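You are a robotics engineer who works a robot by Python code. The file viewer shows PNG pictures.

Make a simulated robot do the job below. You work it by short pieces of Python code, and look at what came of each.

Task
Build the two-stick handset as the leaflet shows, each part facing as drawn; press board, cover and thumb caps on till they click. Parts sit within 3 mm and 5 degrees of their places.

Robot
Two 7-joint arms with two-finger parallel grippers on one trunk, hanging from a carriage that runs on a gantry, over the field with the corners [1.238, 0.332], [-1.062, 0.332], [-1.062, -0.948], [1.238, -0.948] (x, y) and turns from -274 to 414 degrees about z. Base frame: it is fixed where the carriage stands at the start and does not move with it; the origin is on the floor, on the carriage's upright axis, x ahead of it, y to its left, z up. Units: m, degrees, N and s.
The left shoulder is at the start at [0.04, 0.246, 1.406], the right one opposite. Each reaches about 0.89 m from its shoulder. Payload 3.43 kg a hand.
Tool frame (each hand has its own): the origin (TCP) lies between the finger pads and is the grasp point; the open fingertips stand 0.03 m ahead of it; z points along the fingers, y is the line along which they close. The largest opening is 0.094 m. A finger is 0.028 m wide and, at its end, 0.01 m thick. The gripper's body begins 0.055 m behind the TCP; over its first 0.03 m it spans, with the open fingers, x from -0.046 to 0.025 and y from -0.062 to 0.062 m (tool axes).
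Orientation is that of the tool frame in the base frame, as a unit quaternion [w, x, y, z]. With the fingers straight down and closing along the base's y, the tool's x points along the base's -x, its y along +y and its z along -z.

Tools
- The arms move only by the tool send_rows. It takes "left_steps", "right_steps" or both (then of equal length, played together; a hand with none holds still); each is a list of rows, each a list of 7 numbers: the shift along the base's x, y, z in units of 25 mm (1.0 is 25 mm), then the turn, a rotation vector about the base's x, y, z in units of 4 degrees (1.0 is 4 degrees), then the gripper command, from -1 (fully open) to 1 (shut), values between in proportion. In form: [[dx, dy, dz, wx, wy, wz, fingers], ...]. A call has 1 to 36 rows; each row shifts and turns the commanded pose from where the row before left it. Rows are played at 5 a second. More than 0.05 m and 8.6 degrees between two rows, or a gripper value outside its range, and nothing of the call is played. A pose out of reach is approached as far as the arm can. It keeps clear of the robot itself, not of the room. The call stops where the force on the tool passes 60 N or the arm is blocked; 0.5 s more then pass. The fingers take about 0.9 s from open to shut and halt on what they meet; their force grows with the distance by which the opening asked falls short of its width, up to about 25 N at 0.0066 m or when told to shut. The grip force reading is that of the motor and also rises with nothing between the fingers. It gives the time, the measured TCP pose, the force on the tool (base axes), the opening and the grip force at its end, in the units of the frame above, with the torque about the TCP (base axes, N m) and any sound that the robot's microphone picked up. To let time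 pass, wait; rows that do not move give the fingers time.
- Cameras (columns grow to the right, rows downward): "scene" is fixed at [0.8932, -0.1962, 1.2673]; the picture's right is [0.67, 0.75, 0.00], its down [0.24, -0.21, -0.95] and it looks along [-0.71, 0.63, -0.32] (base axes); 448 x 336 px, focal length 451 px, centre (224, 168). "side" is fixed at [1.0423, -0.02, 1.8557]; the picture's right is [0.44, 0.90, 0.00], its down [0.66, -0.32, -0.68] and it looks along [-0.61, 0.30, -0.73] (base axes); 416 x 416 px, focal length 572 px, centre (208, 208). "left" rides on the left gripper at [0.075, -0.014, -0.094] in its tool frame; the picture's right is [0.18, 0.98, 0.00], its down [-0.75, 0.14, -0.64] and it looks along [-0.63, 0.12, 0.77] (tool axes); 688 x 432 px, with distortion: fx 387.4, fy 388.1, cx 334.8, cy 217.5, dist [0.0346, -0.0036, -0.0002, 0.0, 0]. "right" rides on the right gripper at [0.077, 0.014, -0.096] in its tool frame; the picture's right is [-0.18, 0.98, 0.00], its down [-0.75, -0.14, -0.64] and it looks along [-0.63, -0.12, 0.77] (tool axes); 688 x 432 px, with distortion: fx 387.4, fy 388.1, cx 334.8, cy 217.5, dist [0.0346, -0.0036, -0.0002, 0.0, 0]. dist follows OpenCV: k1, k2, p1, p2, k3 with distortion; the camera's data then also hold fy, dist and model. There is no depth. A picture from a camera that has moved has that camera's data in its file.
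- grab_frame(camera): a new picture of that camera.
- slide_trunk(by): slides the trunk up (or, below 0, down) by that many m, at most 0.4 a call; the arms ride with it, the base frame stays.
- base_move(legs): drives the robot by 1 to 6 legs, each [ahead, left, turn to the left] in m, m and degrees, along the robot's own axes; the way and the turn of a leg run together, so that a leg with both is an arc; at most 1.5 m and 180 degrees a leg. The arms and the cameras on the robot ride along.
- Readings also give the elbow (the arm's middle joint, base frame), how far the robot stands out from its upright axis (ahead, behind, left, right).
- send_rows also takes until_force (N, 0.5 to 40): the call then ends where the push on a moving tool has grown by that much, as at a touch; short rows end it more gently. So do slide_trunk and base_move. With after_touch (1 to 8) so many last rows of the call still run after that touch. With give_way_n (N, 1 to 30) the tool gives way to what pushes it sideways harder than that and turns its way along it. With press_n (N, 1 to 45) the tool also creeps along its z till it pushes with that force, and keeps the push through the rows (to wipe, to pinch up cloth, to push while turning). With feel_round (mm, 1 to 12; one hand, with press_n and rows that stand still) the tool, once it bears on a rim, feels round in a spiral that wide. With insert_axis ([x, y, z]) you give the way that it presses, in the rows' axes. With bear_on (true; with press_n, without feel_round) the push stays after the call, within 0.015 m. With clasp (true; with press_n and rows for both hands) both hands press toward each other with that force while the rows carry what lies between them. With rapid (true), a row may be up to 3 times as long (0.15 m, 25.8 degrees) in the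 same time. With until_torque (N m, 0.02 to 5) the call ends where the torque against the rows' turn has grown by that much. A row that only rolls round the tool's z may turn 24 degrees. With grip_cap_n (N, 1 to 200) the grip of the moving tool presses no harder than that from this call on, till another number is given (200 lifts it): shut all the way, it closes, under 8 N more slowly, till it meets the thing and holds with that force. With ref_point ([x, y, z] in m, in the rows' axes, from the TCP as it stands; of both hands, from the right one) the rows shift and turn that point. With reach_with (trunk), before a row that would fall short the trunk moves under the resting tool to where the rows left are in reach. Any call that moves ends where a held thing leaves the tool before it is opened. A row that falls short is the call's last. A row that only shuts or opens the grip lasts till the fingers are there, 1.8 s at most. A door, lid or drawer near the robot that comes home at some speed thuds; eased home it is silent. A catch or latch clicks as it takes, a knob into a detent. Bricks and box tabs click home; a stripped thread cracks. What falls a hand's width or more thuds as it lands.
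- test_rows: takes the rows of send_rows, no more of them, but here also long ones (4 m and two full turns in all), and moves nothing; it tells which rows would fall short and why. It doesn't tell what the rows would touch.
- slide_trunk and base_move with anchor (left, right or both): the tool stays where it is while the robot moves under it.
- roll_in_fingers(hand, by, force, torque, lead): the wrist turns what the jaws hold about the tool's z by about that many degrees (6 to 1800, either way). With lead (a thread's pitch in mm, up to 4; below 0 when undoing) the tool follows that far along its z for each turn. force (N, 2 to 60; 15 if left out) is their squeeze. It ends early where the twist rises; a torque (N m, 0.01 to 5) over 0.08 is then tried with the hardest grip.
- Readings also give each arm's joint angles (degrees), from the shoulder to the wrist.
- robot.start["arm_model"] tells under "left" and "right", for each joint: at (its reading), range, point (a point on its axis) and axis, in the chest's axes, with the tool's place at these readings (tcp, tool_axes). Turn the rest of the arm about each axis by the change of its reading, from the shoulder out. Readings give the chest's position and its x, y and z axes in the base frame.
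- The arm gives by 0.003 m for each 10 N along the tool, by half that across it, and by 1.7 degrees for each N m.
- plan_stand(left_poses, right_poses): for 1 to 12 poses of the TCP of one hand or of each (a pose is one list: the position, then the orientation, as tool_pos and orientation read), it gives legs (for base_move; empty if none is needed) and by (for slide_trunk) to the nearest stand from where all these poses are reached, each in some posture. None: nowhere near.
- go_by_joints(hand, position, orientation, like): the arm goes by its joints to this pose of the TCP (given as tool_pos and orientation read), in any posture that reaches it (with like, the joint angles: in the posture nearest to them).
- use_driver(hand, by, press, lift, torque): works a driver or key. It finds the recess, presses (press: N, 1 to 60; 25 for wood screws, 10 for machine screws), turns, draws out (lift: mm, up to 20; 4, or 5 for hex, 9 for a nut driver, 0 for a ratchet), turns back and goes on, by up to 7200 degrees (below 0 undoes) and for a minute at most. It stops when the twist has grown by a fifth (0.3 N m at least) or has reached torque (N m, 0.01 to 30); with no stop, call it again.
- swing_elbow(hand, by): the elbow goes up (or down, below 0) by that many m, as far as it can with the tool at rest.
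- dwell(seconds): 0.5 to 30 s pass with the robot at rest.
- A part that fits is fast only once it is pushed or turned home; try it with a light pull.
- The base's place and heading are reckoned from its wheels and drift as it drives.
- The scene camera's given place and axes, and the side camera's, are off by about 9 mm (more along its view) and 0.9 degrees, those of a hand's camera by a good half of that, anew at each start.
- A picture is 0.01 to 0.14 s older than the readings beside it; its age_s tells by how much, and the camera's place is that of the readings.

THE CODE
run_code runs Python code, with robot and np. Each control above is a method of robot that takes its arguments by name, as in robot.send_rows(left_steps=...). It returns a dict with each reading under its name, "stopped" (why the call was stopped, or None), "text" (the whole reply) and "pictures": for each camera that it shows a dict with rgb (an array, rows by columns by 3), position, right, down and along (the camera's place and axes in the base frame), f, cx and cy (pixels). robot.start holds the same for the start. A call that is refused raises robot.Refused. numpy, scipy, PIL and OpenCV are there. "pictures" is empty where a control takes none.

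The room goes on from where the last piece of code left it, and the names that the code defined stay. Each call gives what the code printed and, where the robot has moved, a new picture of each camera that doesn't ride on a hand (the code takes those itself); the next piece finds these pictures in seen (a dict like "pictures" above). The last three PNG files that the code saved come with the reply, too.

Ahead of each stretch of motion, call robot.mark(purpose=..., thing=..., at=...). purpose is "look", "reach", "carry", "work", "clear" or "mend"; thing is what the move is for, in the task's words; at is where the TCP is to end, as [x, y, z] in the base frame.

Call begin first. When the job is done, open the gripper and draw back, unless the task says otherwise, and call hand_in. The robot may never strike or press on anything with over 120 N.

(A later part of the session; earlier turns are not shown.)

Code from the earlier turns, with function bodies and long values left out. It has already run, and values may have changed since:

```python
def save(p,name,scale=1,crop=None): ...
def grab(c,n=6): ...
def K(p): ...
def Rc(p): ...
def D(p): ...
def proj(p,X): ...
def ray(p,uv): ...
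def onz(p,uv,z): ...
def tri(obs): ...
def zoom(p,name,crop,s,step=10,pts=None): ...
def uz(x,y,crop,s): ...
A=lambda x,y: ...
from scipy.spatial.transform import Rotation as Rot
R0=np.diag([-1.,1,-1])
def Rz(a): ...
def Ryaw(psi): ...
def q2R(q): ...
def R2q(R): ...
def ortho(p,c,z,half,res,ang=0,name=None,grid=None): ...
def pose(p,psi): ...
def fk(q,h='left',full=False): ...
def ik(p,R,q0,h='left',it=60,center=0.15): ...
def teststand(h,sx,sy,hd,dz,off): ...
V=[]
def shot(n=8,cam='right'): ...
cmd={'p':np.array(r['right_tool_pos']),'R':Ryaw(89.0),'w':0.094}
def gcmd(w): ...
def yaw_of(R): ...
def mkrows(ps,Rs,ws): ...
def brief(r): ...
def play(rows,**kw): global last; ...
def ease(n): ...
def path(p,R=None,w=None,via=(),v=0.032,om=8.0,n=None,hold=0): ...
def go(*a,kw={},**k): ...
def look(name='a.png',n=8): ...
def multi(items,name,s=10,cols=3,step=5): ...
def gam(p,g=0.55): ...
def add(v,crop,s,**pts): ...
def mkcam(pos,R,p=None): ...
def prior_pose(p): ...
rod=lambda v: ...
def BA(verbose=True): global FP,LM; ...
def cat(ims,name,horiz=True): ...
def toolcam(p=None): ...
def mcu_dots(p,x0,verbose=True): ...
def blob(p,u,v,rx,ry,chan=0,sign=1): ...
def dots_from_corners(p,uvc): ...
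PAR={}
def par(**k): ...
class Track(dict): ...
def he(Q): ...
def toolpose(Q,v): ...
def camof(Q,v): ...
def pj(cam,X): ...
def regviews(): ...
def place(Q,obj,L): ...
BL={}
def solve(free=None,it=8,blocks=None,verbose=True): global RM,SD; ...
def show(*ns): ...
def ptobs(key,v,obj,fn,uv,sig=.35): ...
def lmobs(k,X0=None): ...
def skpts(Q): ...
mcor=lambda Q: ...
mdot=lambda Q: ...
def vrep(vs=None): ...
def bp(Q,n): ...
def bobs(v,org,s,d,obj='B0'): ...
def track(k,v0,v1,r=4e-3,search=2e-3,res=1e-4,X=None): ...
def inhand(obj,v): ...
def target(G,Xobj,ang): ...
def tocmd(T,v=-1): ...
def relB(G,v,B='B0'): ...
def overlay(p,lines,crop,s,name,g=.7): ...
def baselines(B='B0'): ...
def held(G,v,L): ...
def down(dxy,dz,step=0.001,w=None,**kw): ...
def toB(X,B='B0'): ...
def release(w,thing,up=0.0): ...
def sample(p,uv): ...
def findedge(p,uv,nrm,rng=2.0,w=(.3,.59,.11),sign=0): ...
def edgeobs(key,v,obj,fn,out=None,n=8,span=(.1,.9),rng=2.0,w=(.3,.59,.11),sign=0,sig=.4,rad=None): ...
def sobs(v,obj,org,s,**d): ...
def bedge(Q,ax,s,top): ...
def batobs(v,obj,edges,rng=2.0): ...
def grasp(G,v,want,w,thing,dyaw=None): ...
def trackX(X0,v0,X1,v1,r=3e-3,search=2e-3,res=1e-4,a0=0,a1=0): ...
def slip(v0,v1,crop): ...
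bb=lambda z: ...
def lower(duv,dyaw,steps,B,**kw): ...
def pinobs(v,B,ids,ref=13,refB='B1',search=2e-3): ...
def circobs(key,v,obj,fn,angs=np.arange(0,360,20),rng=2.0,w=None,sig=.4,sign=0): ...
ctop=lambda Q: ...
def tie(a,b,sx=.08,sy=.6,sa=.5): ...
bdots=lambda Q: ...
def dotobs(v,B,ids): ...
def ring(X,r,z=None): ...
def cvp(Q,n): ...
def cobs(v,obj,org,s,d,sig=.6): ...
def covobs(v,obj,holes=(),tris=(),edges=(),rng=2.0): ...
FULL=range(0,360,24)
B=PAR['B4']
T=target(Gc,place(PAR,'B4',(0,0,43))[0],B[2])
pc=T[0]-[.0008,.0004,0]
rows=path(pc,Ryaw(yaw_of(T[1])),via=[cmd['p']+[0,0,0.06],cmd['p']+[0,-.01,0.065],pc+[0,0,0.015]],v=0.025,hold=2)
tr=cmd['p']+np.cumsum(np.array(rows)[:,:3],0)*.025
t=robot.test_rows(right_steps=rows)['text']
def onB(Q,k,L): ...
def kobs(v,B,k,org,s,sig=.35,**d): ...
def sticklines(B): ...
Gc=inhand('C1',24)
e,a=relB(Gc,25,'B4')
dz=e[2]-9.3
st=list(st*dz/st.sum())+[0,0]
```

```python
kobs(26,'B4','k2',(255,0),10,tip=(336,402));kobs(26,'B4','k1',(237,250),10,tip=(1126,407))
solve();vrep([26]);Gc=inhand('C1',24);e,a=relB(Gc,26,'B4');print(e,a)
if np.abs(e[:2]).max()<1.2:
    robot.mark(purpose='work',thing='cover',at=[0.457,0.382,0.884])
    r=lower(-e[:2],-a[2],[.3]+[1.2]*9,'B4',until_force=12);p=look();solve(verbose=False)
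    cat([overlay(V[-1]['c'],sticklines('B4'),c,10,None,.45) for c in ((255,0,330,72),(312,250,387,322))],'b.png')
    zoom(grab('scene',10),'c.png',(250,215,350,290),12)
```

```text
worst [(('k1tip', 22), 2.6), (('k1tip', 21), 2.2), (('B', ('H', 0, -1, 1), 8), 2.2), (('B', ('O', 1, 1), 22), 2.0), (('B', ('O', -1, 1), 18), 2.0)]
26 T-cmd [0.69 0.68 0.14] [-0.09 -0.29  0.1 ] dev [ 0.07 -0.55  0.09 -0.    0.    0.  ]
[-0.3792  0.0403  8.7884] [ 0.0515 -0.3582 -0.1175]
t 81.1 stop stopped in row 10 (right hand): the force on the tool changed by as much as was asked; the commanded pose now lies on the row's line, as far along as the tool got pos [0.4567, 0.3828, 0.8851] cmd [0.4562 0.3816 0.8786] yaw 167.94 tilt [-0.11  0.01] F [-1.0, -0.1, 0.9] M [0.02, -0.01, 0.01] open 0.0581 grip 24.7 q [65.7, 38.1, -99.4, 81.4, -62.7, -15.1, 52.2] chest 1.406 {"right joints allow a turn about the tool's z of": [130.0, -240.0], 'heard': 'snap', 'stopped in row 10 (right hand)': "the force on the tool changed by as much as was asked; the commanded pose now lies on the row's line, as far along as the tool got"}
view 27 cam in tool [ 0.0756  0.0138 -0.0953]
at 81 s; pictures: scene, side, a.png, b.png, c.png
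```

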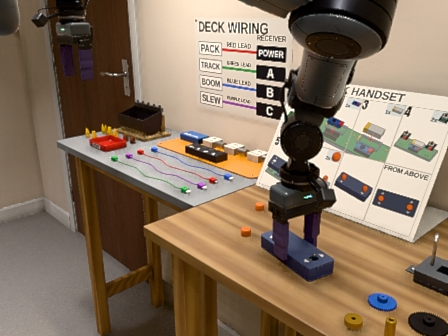

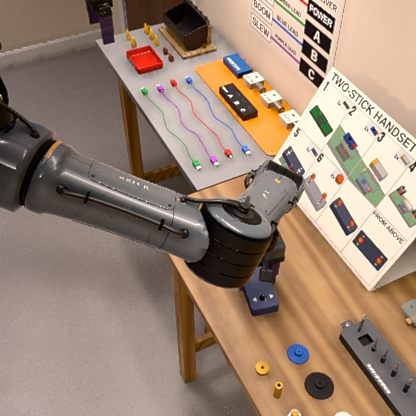

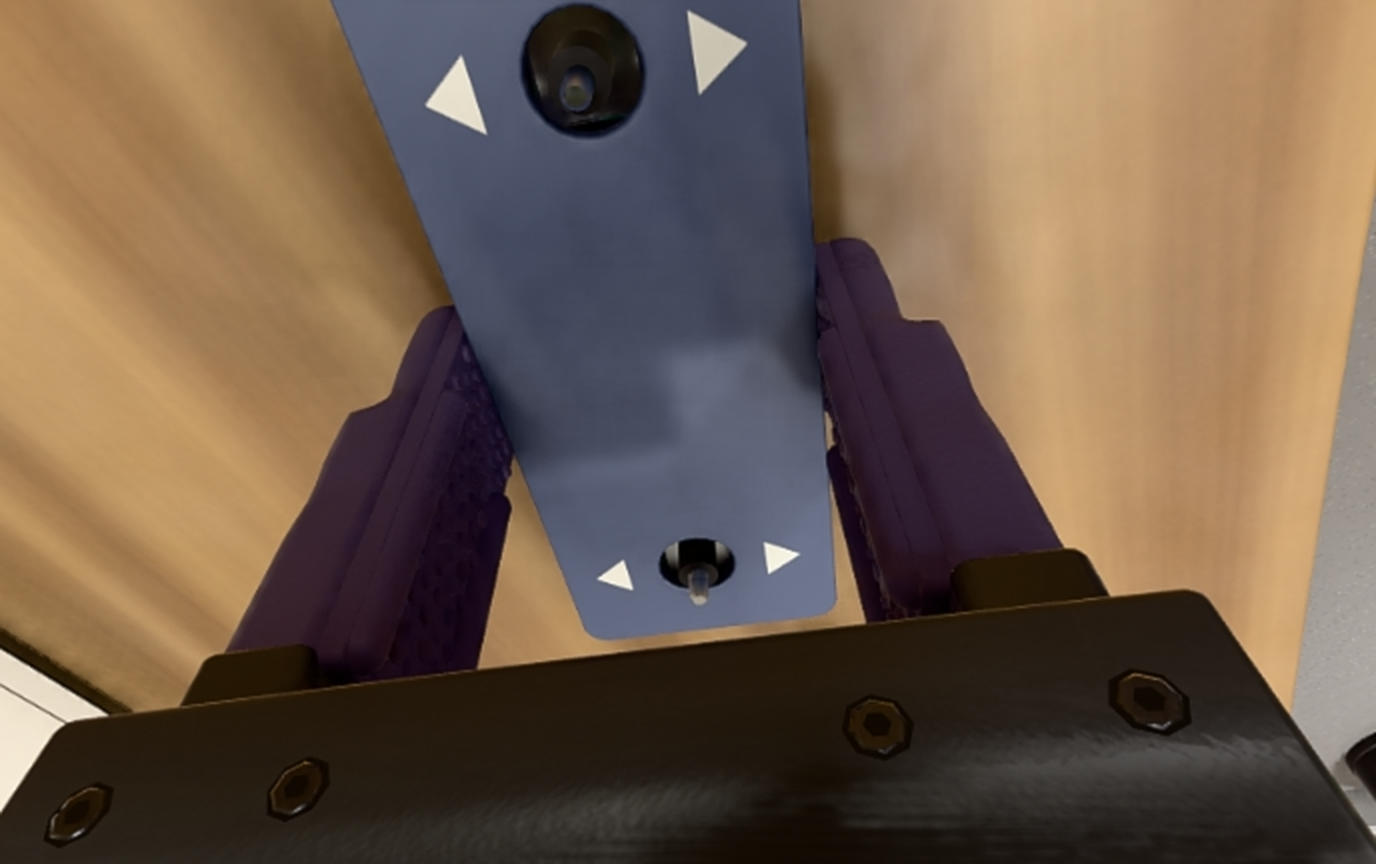

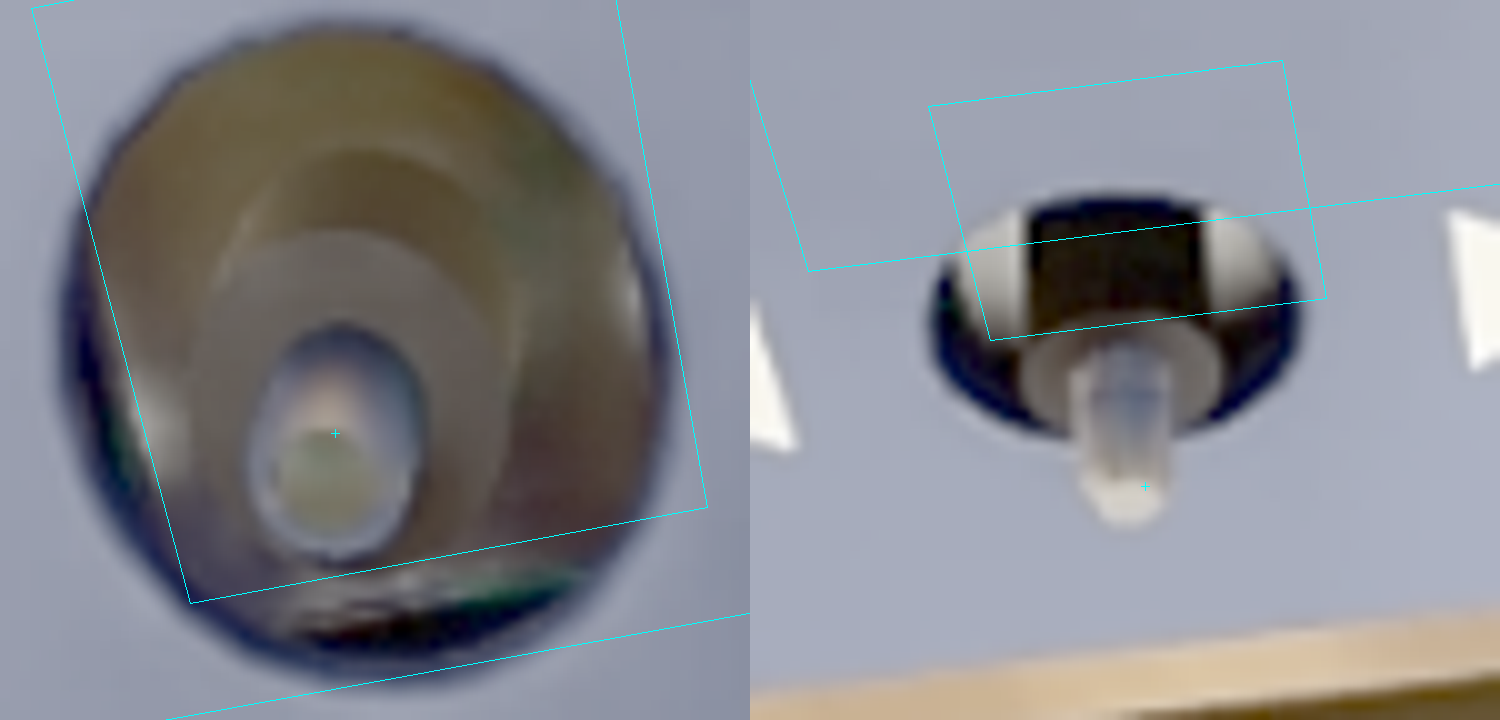

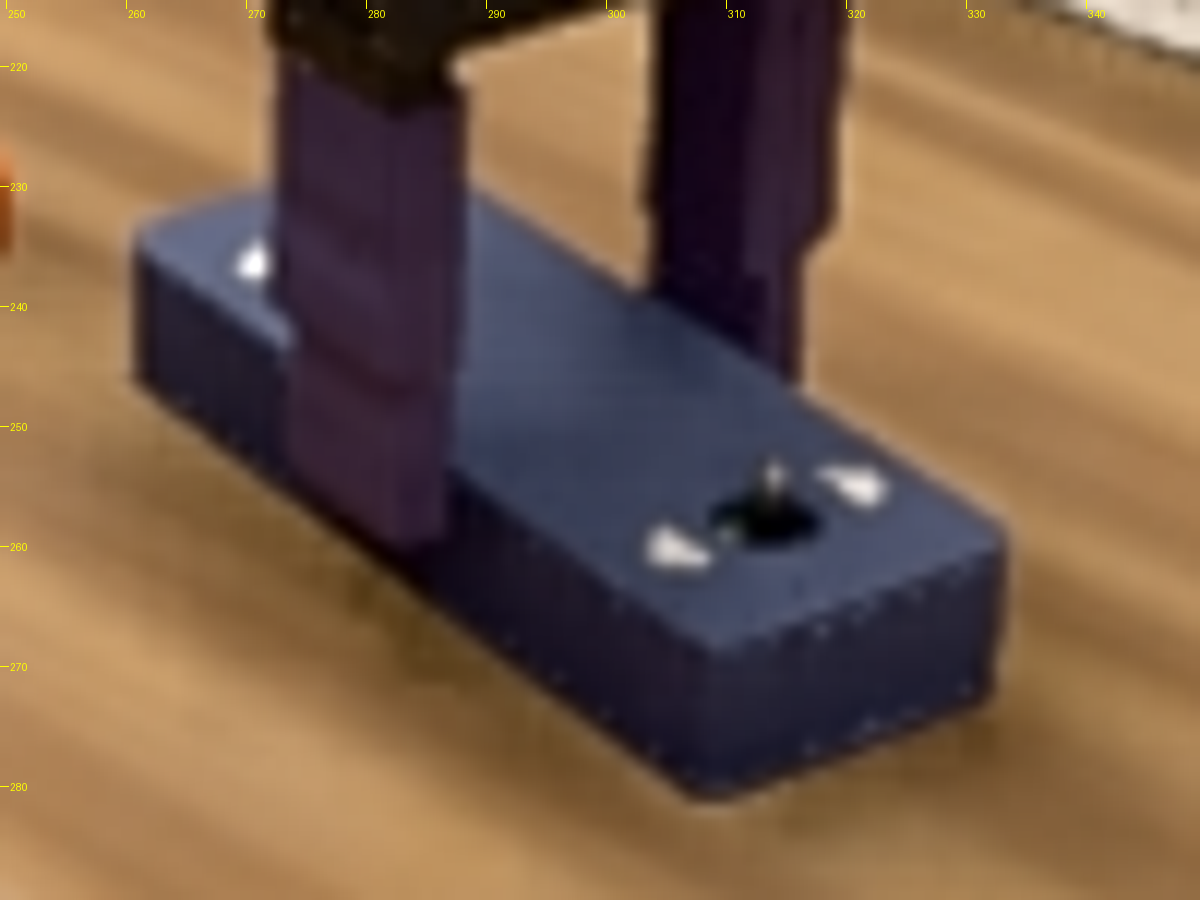

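```python
par(B5=(PAR['B4'],5));BL[('tie','B4','B5')]=lambda Q:(Q['B5']-Q['B4'])/[.5,.5,.3]
kobs(27,'B5','k2',(255,0),10,tip=(327,484));kobs(27,'B5','k1',(237,250),10,tip=(1128,503))
solve();print(relB(inhand('C1',24),27,'B5'));show('B5')
release(0.068,'cover')
c=PAR['c1'];tgt=np.r_[c[:2]*1e-3,0.908]
robot.mark(purpose='reach',thing='first thumb cap',at=tgt.tolist())
rows=path(tgt-[.0007,.0005,0],None,0.038,via=[cmd['p']+[0,0,0.04],cmd['p']+[0,0,0.055],tgt+[0,0,0.03]],v=0.026,hold=2)
tr=cmd['p']+np.cumsum(np.array(rows)[:,:3],0)*.025;print(tr.round(3).tolist())
t=robot.test_rows(right_steps=rows)['text'];print(len(rows),t)
if t.startswith('every'):
    play(rows);p=look();solve(verbose=False);zoom(gam(p,.8),'b.png',(270,70,390,180),9,10)
```

```text
worst [(('k1tip', 22), 2.6), (('k1tip', 21), 2.2), (('B', ('H', 0, -1, 1), 8), 2.2), (('B', ('O', 1, 1), 22), 2.0), (('B', ('O', -1, 1), 18), 2.0)]
(array([-0.0569,  0.0093,  3.8263]), array([0.0433, 0.0131, 0.0177]))
B5 [456.59 382.62 -12.39] +- [0.42 0.42 0.13]
t 81.8 stop None pos [0.4568, 0.3827, 0.8851] cmd [0.4562 0.3816 0.8851] yaw 167.94 tilt [-0.11  0.01] F [-0.7, -1.3, 0.2] M [-0.01, 0.02, -0.02] open 0.0683 grip 0.0 q [65.7, 38.1, -99.4, 81.4, -62.7, -15.1, 52.2] chest 1.4061 {'right_mean force': [-0.11, 0.0, -0.1], "right joints allow a turn about the tool's z of": [130.0, -240.0]}
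[[0.456, 0.382, 0.89], [0.455, 0.382, 0.902], [0.447, 0.382, 0.919], [0.427, 0.382, 0.928], [0.403, 0.383, 0.931], [0.378, 0.383, 0.931], [0.356, 0.383, 0.927], [0.338, 0.384, 0.921], [0.329, 0.384, 0.912], [0.328, 0.383, 0.908], [0.328, 0.383, 0.908], [0.328, 0.383, 0.908]]
12 every row is in reach
t 84.3 stop None pos [0.3286, 0.3847, 0.9083] cmd [0.3276 0.3835 0.908 ] yaw 167.94 tilt [-0.11  0.01] F [-0.4, 0.9, -0.2] M [-0.01, 0.04, -0.01] open 0.0382 grip 0.0 q [67.1, 22.9, -97.7, 79.6, -69.6, -17.7, 65.9] chest 1.4068 {'right_mean force': [0.11, 0.26, -0.42], "right joints allow a turn about the tool's z of": [110.0, -260.0]}
view 28 cam in tool [ 0.0768  0.0145 -0.0945]
at 84 s; pictures: scene, side, a.png, b.png
```

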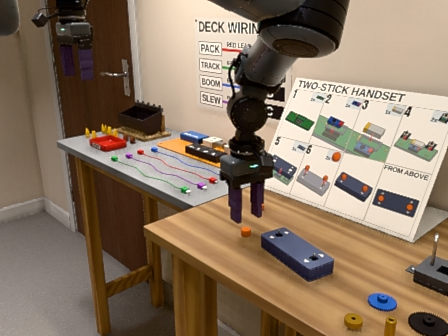

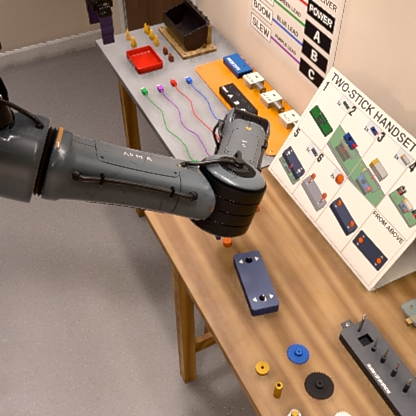

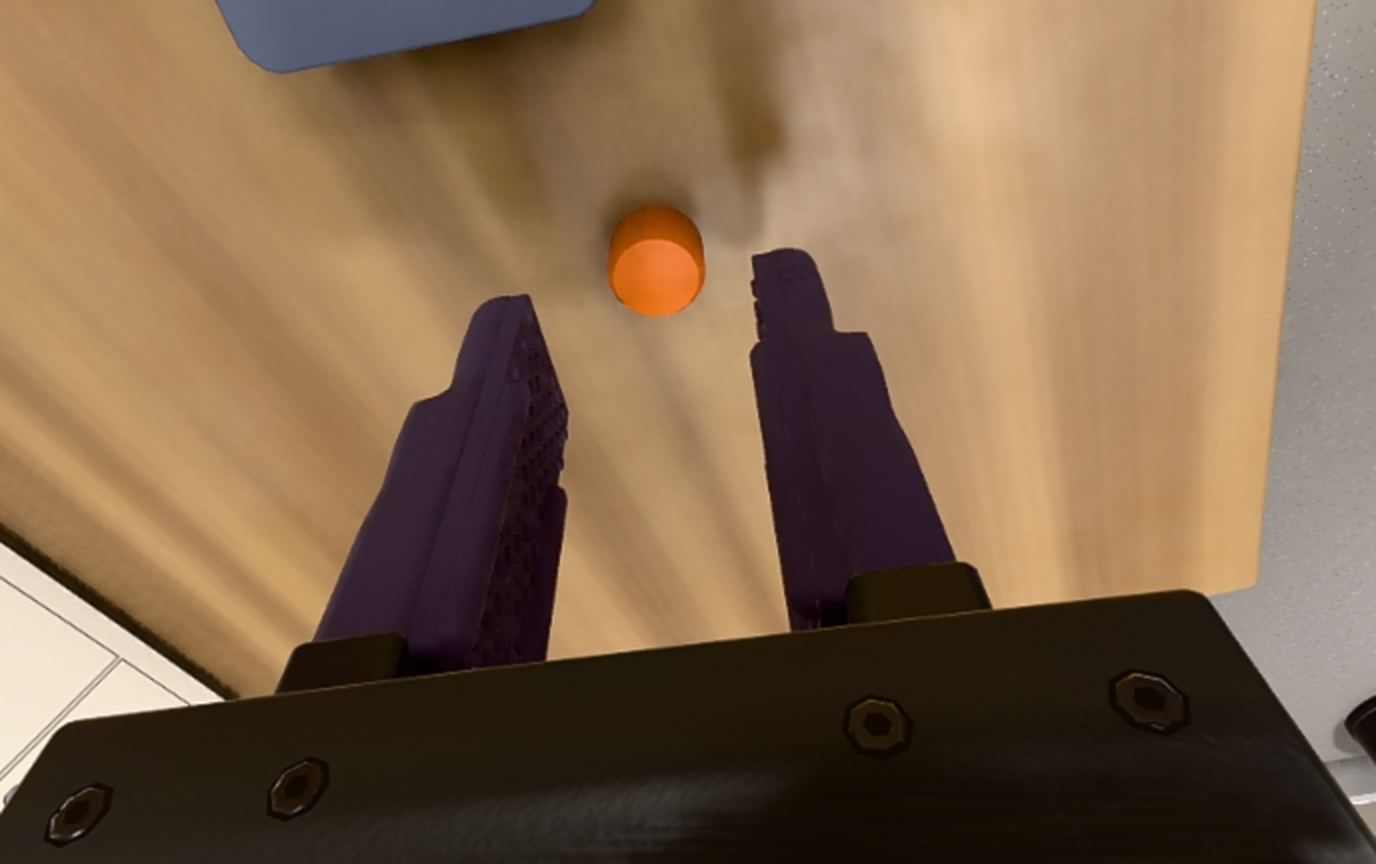

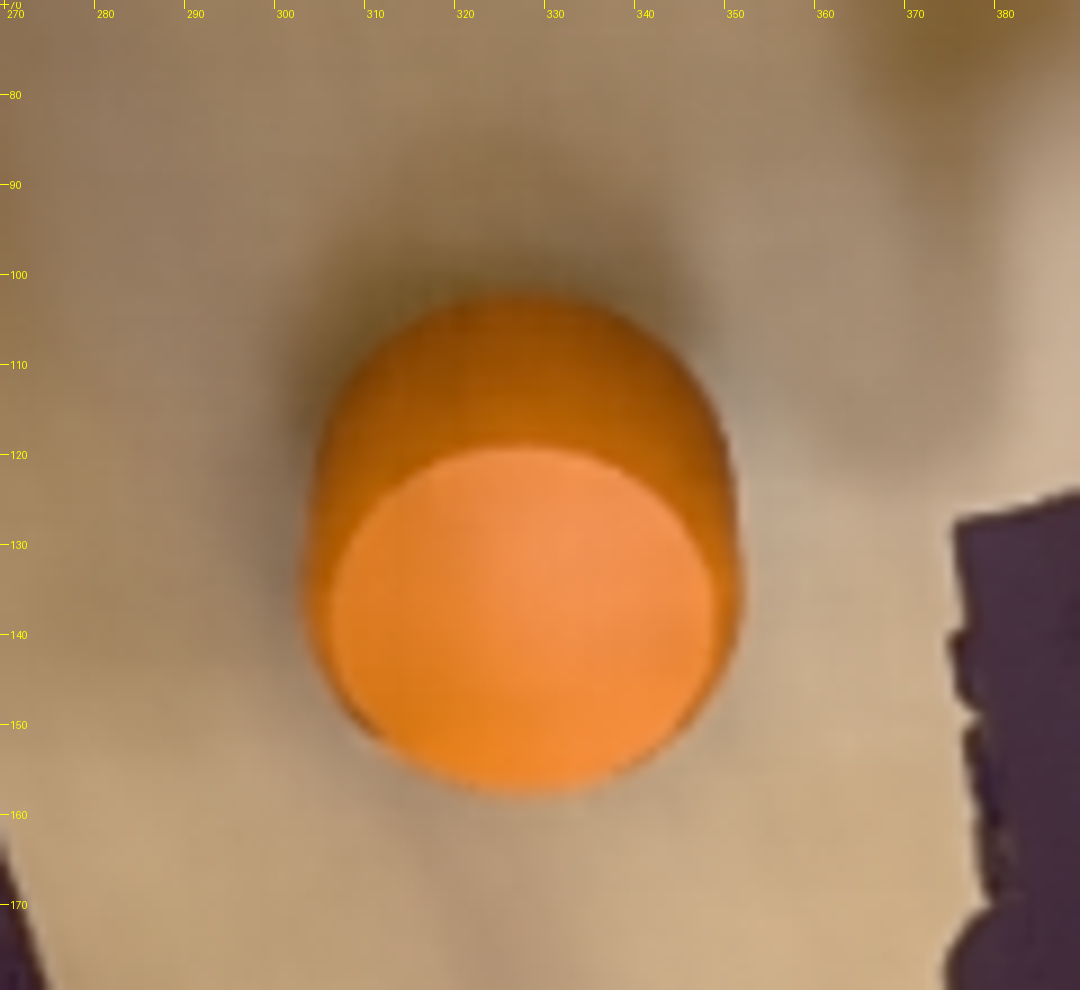

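```python
for rg in (3,1.5): circobs(('c1',28),28,'c1',ctop,rng=rg);solve(['v28'],verbose=False)
solve();vrep([28]);Gk=inhand('c1',28);print(Gk[0])
grasp(Gk,28,(0,0,0.0328),0.033,'first thumb cap',dyaw=167.8);p=look();solve(verbose=False)
zoom(gam(p,.8),'b.png',(260,110,390,215),9,10)
```

```text
worst [(('k1tip', 22), 2.6), (('k1tip', 21), 2.2), (('B', ('H', 0, -1, 1), 8), 2.2), (('B', ('O', 1, 1), 22), 2.0), (('B', ('O', -1, 1), 18), 2.0)]
28 T-cmd [ 0.87  0.78 -0.58] [ 0.04 -0.   -0.02] dev [-0.22 -0.31 -0.07 -0.    0.   -0.  ]
[-0.0001  0.0003  0.0673]
t 86.2 stop None pos [0.329, 0.3836, 0.8733] cmd [0.3274 0.3832 0.8735] yaw 167.94 tilt [-0.11  0.01] F [-0.2, -0.4, 0.0] M [0.0, -0.03, 0.0] open 0.02 grip 25.2 q [64.2, 20.9, -99.0, 74.1, -65.5, -18.1, 62.1] chest 1.4068 {'right_mean force': [0.18, -0.17, 0.25], "right joints allow a turn about the tool's z of": [130.0, -260.0]}
view 29 cam in tool [ 0.0745  0.0138 -0.0953]
at 86 s; pictures: scene, side, a.png, b.png
```

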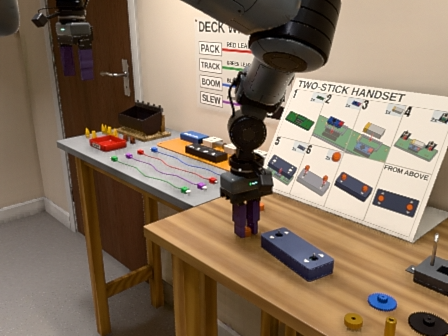

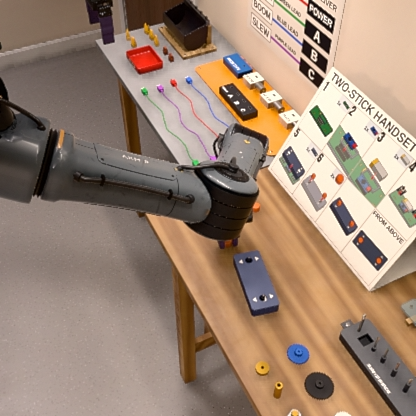

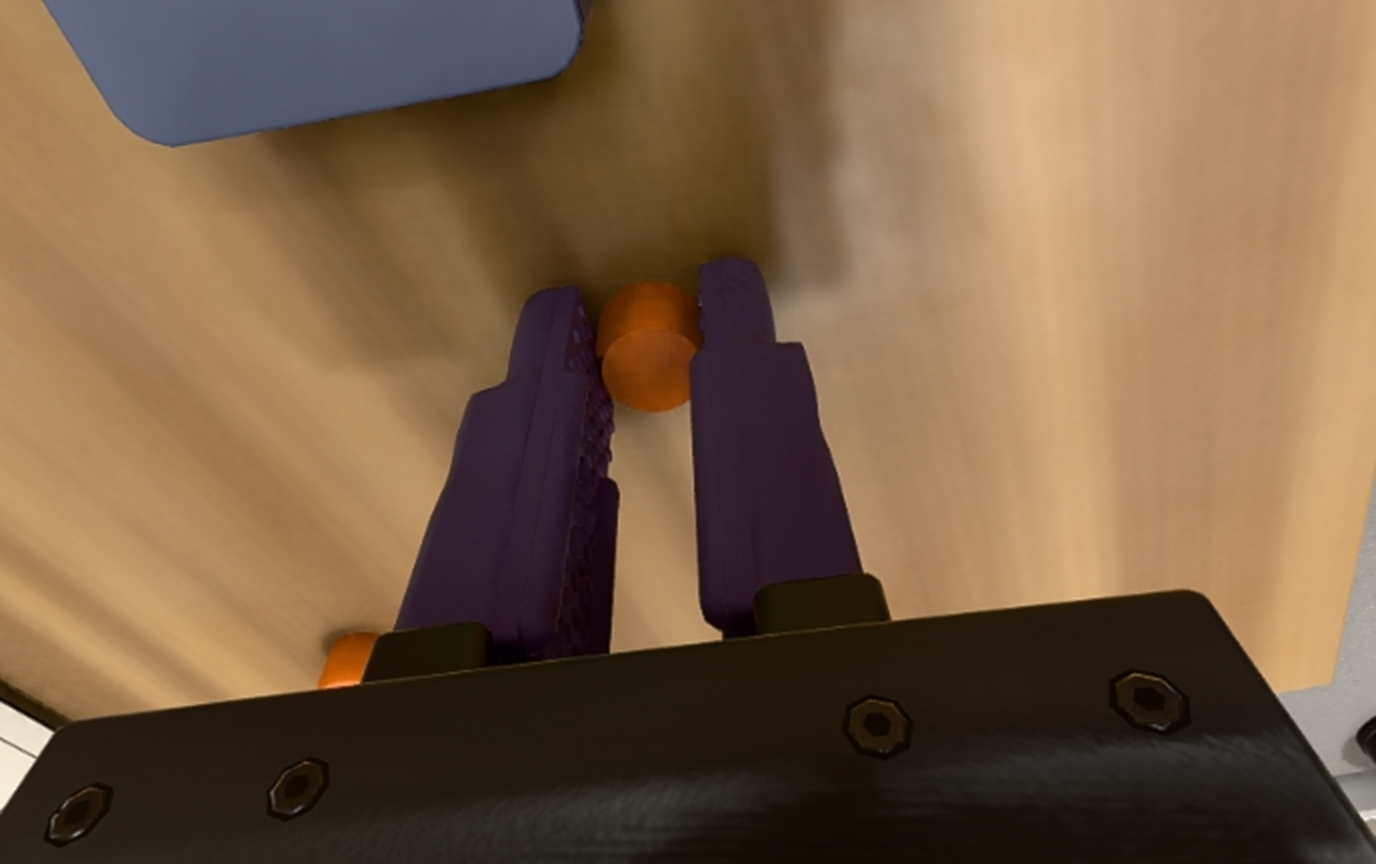

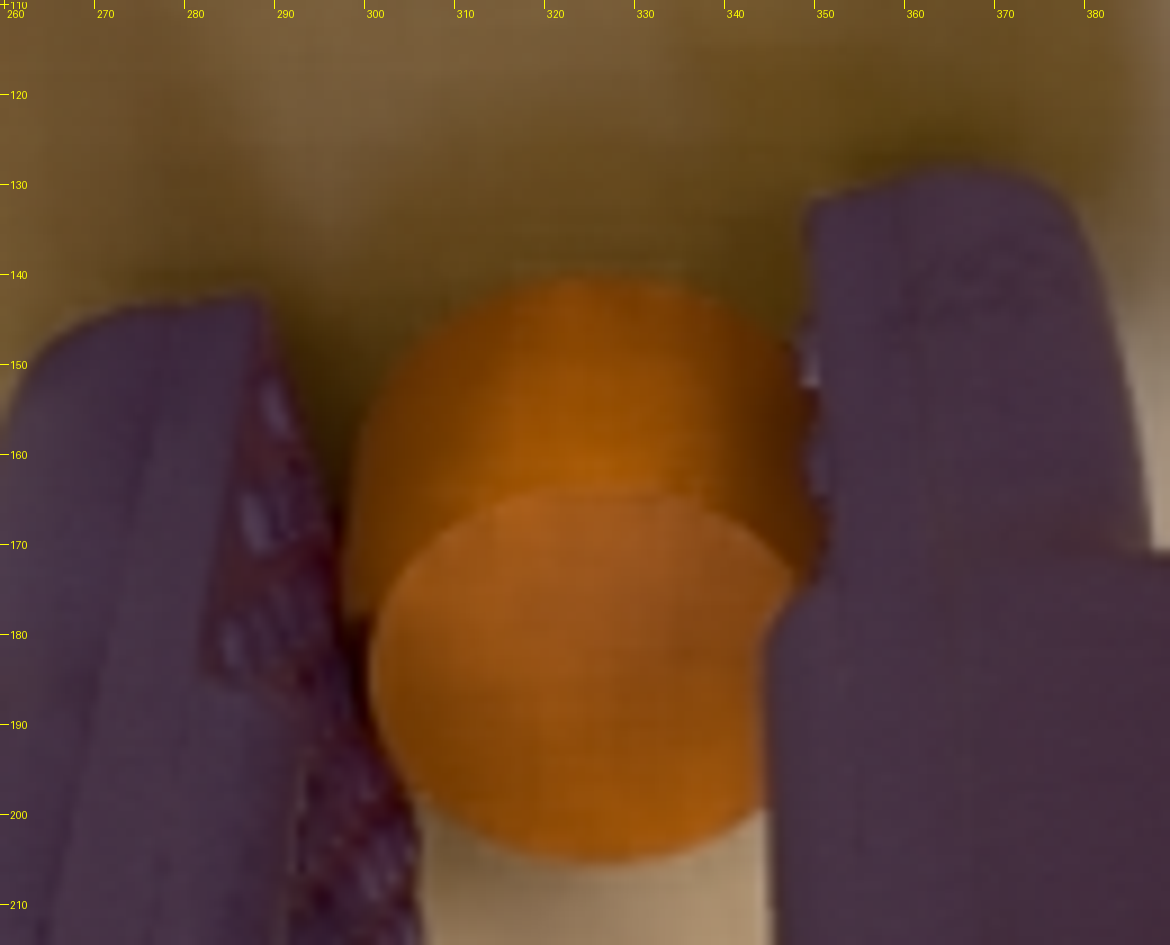

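```python
par(cz=(3.9,.2))
def covobs2(v,obj,holes=(),tris=(),edges=(),rng=2.0):
    up=lambda Q,L:np.array(L,float)+[0,0,Q['cz'][0]]
    for sx,angs in holes: circobs(('ch',v,sx),v,obj,lambda Q,sx=sx:(sx*Q['cv'][0],0,Q['cw'][2]+Q['cz'][0],Q['cv'][5]),np.array(angs),rng=rng,w=(.2,.5,.3))
    for sx,sy in tris:
        for a,b in ((-1,0),(0,1),(1,-1)): edgeobs(('ct',v,sx,sy,a),v,obj,lambda Q,sx=sx,sy=sy,a=a,b=b:up(Q,[cvp(Q,(sx,sy,a)),cvp(Q,(sx,sy,b))]),n=3,span=(.25,.75),rng=rng)
    for ax,s,a,b in edges:
        edgeobs(('ce',v,ax,s,a),v,obj,lambda Q,ax=ax,s=s,a=a,b=b:up(Q,[(s*Q['cw'][0],t,Q['cw'][2]) if ax==0 else (t,s*Q['cw'][1],Q['cw'][2]) for t in (a,b)]),span=(0,1),n=6,rng=rng,w=None,sig=.8)
def captie(a,b,psi):
    t=np.radians(psi)
    def f(Q):
        d=Q[b]-Q[a];return np.array([(d[0]*np.cos(t)+d[1]*np.sin(t))/.1,(-d[0]*np.sin(t)+d[1]*np.cos(t))/.6])
    BL[('tie',a,b)]=f
par(c1b=(PAR['c1'],[3,3,.01]));captie('c1','c1b',167.8)
CA=167.8+np.r_[np.arange(-30,31,15),np.arange(135,271,15)]
for rg in (4,2,1.5):
    circobs(('c1',29),29,'c1b',ctop,CA,rng=rg,w=(.3,.59,.11))
    covobs2(28,'B5',edges=[(0,-1,-20,20)],rng=rg);covobs2(29,'B5',edges=[(0,-1,-20,20),(1,1,-65,-58)],rng=rg);solve(['v28','v29','c1b'],verbose=False)
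solve();vrep([28,29]);Gk=inhand('c1b',29);print(Gk[0]);show('B5')
X=place(PAR,'B5',onB(PAR,'k1',(0,0,PAR['sk'][8]+26)))[0];R=Ryaw(167.8);tgt=X-R@Gk[0];pc=tgt-[.0008,.0007,0]
robot.mark(purpose='carry',thing='first thumb cap',at=tgt.tolist())
rows=path(pc,R,via=[cmd['p']+[0,0,0.05],pc+[-0.05,0,0.012]],v=0.025,hold=2)
tr=cmd['p']+np.cumsum(np.array(rows)[:,:3],0)*.025;print(tr.round(3).tolist())
play(rows);p=look();solve(verbose=False);overlay(V[-1]['c'],sticklines('B5')[2:3],(230,80,420,215),8,'b.png',.6)
```

```text
worst [(('k1tip', 22), 2.6), (('k1tip', 21), 2.2), (('B', ('H', 0, -1, 1), 8), 2.2), (('B', ('O', 1, 1), 22), 2.0), (('B', ('O', -1, 1), 18), 2.0)]
28 T-cmd [ 0.86  0.77 -0.54] [ 0.03 -0.   -0.02] dev [-0.22 -0.32 -0.03 -0.    0.   -0.01]
29 T-cmd [ 0.63  0.7  -0.47] [0.05 0.1  0.17] dev [ 0.2  -0.19 -0.03 -0.    0.01 -0.  ]
[0.0002 0.0001 0.0329]
B5 [456.64 382.81 -12.38] +- [0.23 0.34 0.12]
[[0.328, 0.383, 0.879], [0.329, 0.384, 0.892], [0.335, 0.385, 0.911], [0.349, 0.388, 0.928], [0.368, 0.391, 0.937], [0.388, 0.392, 0.938], [0.401, 0.393, 0.936], [0.406, 0.393, 0.935], [0.406, 0.393, 0.935], [0.406, 0.393, 0.935]]
t 88.3 stop None pos [0.4076, 0.3929, 0.9355] cmd [0.4064 0.3928 0.9349] yaw 167.94 tilt [-0.11  0.01] F [0.4, 0.6, -0.4] M [-0.05, 0.0, 0.02] open 0.02 grip 24.8 q [69.7, 34.0, -96.6, 85.0, -70.4, -15.1, 60.4] chest 1.4066 {'right_mean force': [0.8, 0.47, -0.36], "right joints allow a turn about the tool's z of": [120.0, -250.0]}
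view 30 cam in tool [ 0.0764  0.0133 -0.0955]
at 88 s; pictures: scene, side, a.png, b.png
```

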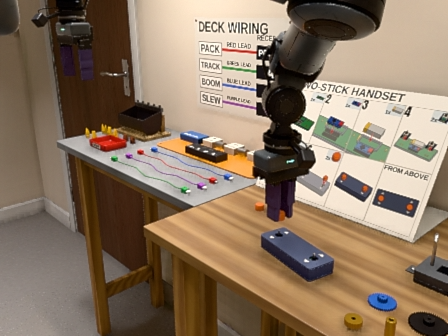

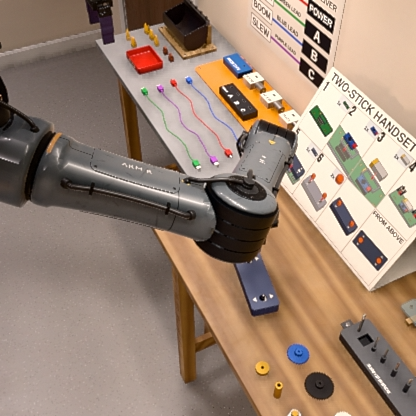

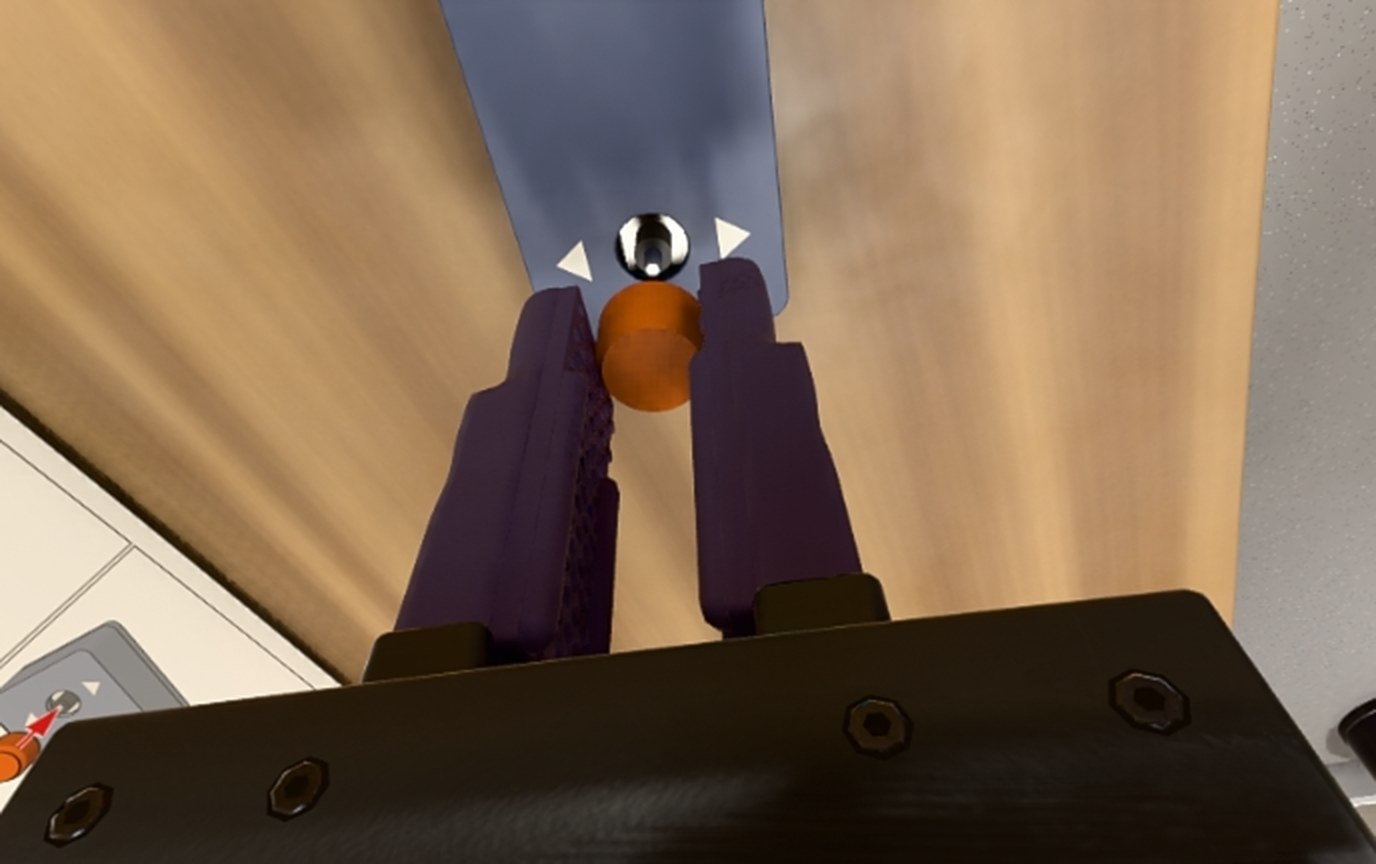

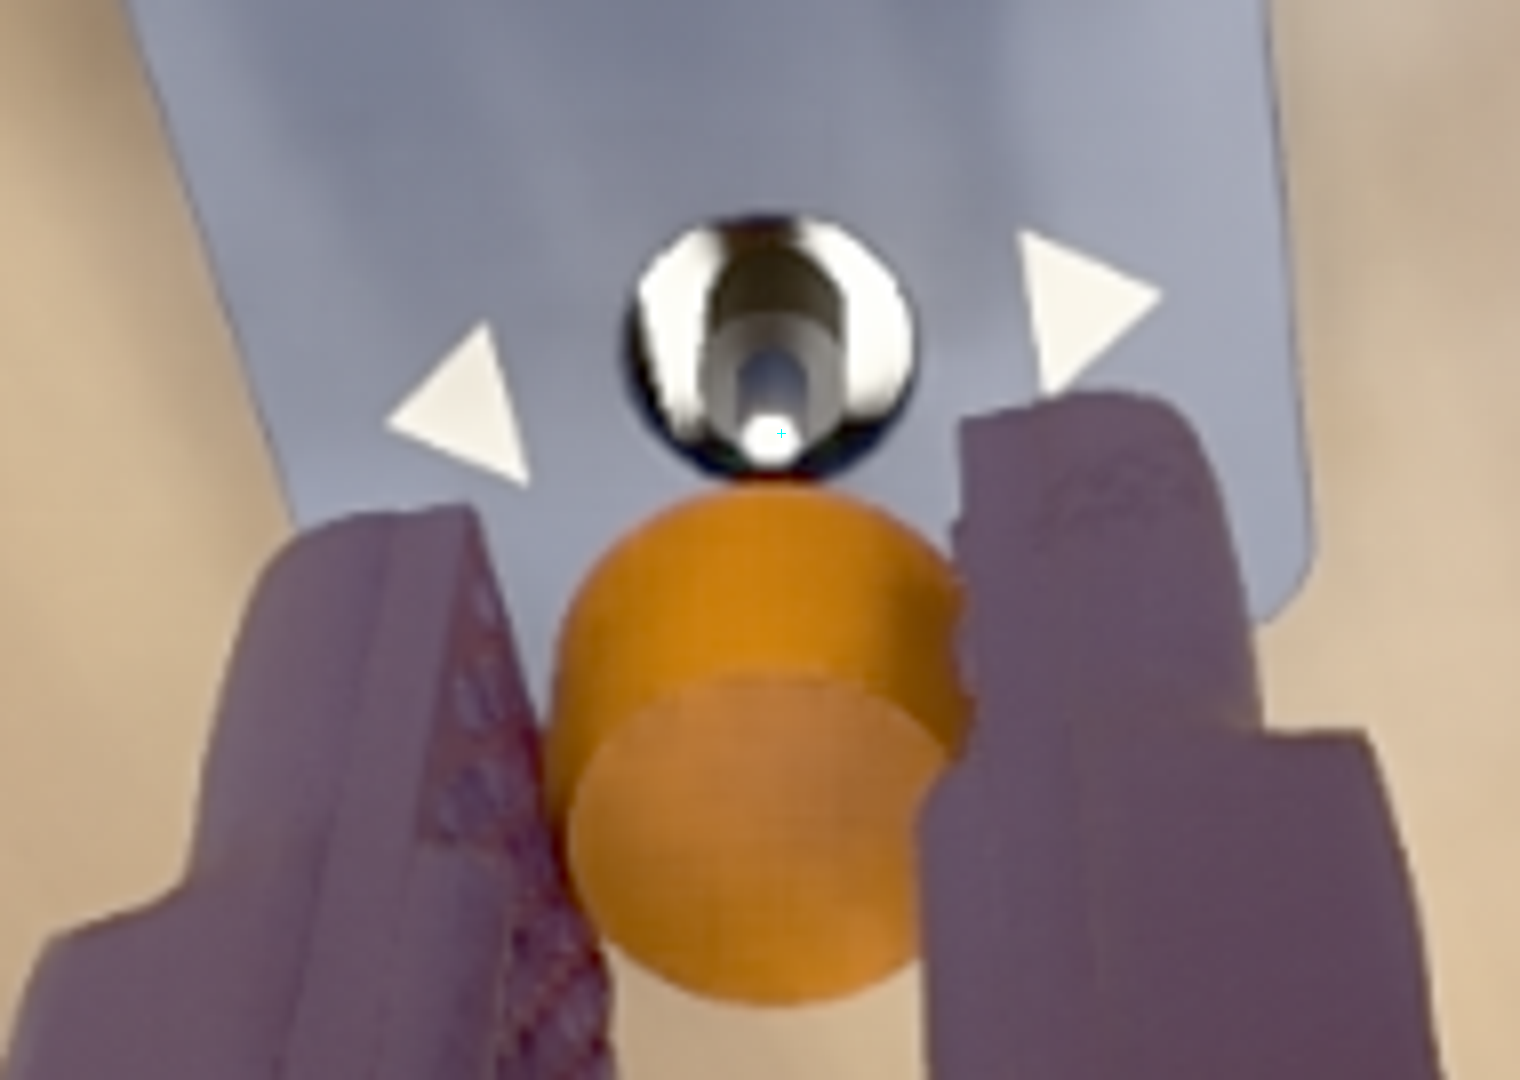

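```python
kobs(30,'B5','k1',(230,80),8,sig=.2,tip=(771,439))
for rg in (3,1.5):
    solve(['v30'],verbose=False);covobs2(30,'B5',tris=[(-1,1),(-1,-1)],edges=[(1,1,-52,-5),(1,-1,-62,-5)],rng=rg)
solve();vrep([30]);show('k1');Gk=inhand('c1b',29);e=relB(Gk,30,'B5')[0]-onB(PAR,'k1',(0,0,PAR['sk'][8]))[0];print(e)
if np.abs(e[:2]).max()<1.5:
    d=Rz(PAR['B5'][2])@np.r_[-e[:2],-(e[2]-2)]*1e-3
    robot.mark(purpose='carry',thing='first thumb cap',at=(V[30]['T'][0]+d).tolist())
    go(cmd['p']+d,hold=1);p=look();solve(verbose=False);zoom(gam(p,.7),'b.png',(220,100,430,220),7,10)
```

```text
worst [(('k1tip', 22), 2.5), (('B', ('H', 0, -1, 1), 8), 2.2), (('k1tip', 21), 2.1), (('B', ('O', 1, 1), 22), 2.0), (('B', ('O', -1, 1), 18), 1.9)]
30 T-cmd [1.23 0.21 0.04] [-0.01  0.02  0.19] dev [ 0.05 -0.39 -0.26 -0.   -0.01  0.01]
k1 [-50.31  -0.21 -90.  ] +- [0.11 0.07 0.19]
[ 0.4354 -0.5458 25.97  ]
t 89.3 stop None pos [0.4073, 0.3931, 0.9102] cmd [0.4061 0.3934 0.911 ] yaw 167.94 tilt [-0.11  0.01] F [0.9, -0.6, 0.5] M [0.01, 0.03, -0.03] open 0.02 grip 25.0 q [67.6, 32.5, -97.4, 81.6, -67.7, -15.7, 58.2] chest 1.4066 {"right joints allow a turn about the tool's z of": [120.0, -250.0]}
view 31 cam in tool [ 0.0759  0.0131 -0.097 ]
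at 89 s; pictures: scene, side, a.png, b.png
```

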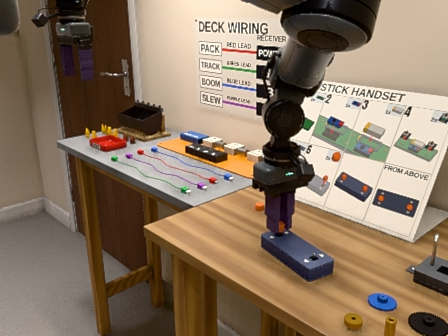

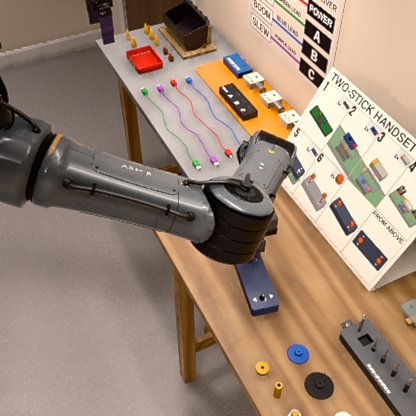

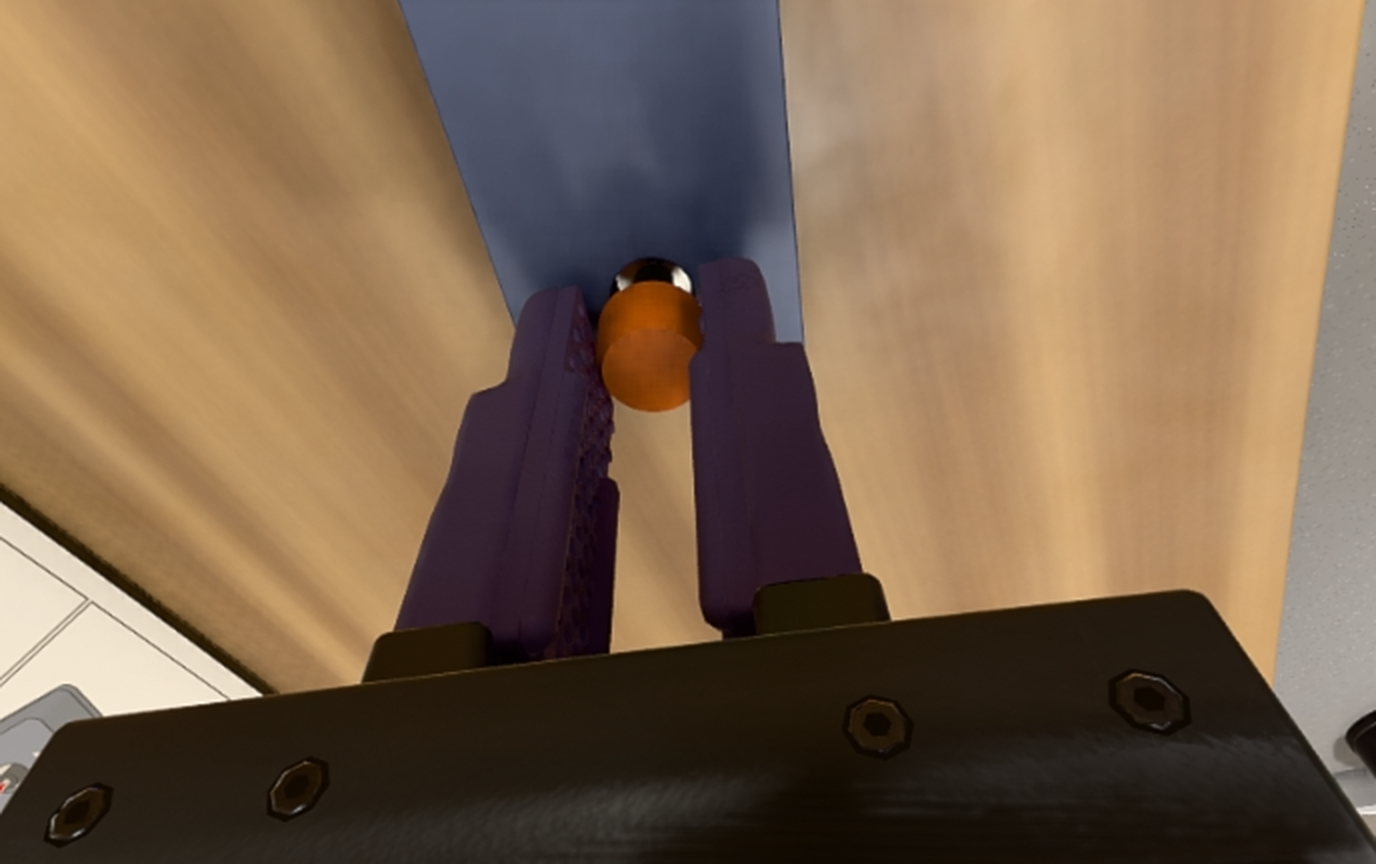

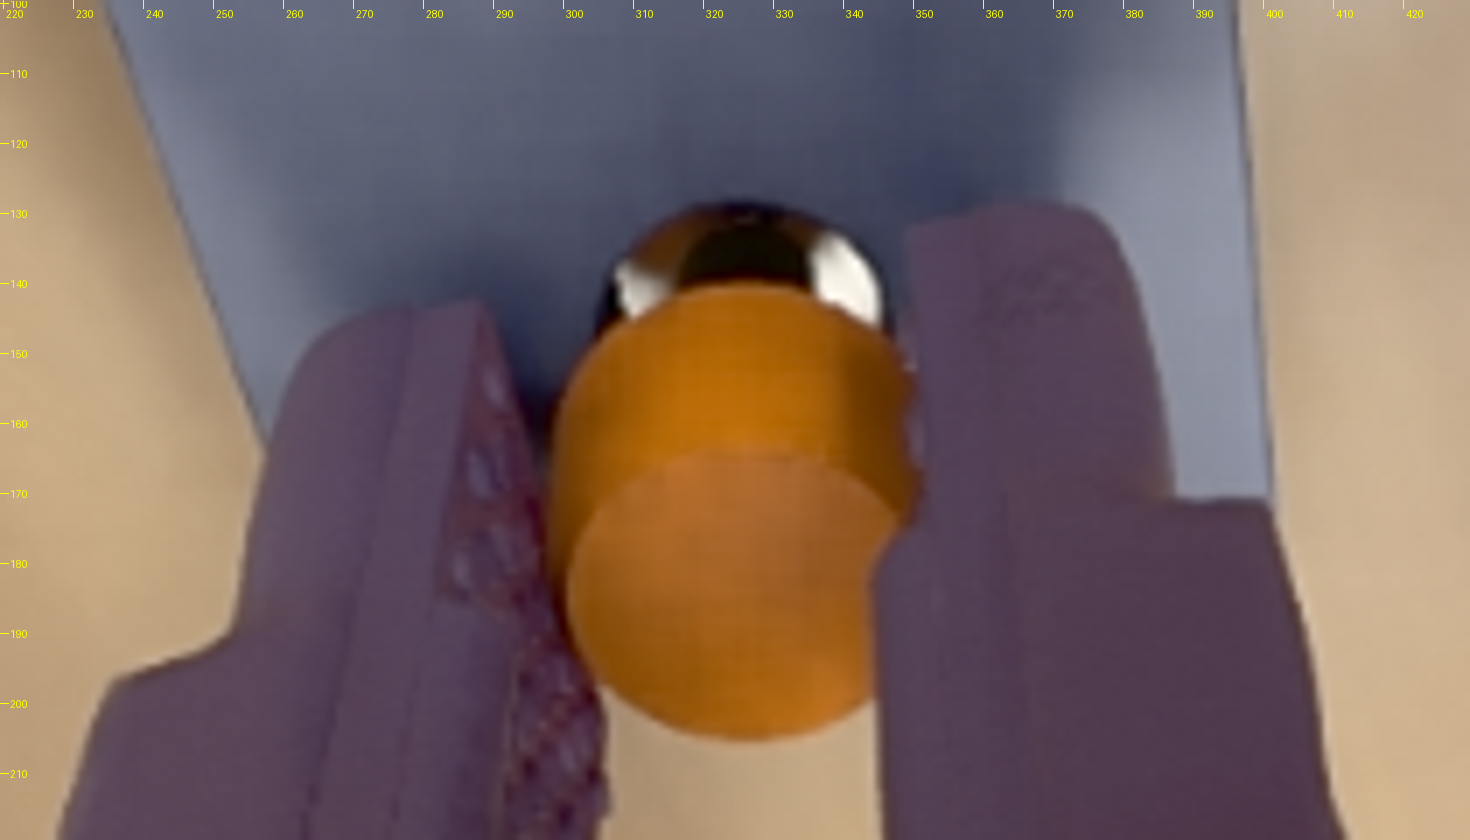

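```python
def holeobs(v,B,sx,angs,rng): return circobs(('ch',v,sx),v,B,lambda Q:(sx*Q['cv'][0],0,Q['cw'][2]+Q['cz'][0],Q['cv'][5]),np.array(angs),rng=rng,w=(0,0,1))
for rg in (3,1.5):
    holeobs(31,'B5',-1,[-25,-15,-5,5,15,25,35],rg);holeobs(30,'B5',-1,[-15,-5,5,60,75,90,105,120,-120,-135],rg);covobs2(31,'B5',edges=[(1,1,-48,-5),(1,-1,-60,-5)],rng=rg);solve(['v31'],verbose=False)
solve();vrep([30,31]);Gk=inhand('c1b',29);e=relB(Gk,31,'B5')[0]-onB(PAR,'k1',(0,0,PAR['sk'][8]))[0];print(e)
if np.abs(e[:2]).max()<1.0:
    robot.mark(purpose='work',thing='first thumb cap',at=[0.4074,0.3934,0.902])
    r=lower(-e[:2]*.8,0,[.5]+[1.2]*11,'B5',until_force=10);p=look();solve(verbose=False);zoom(gam(p,.7),'b.png',(220,100,430,220),7,10)
    zoom(grab('scene',10),'c.png',(250,205,350,290),12)
```

```text
worst [(('k1tip', 22), 2.5), (('B', ('H', 0, -1, 1), 8), 2.2), (('k1tip', 21), 2.1), (('B', ('O', 1, 1), 22), 2.0), (('B', ('O', -1, 1), 18), 1.9)]
30 T-cmd [ 1.27  0.19 -0.03] [-0.01  0.01  0.19] dev [ 0.09 -0.41 -0.33 -0.   -0.01  0.01]
31 T-cmd [ 0.16  0.55 -0.18] [-0.02  0.05  0.16] dev [-0.78  0.23  0.08  0.    0.01  0.  ]
[-1.2498  0.1093  1.7513]
at 89 s; pictures: none, as the robot has not moved
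```

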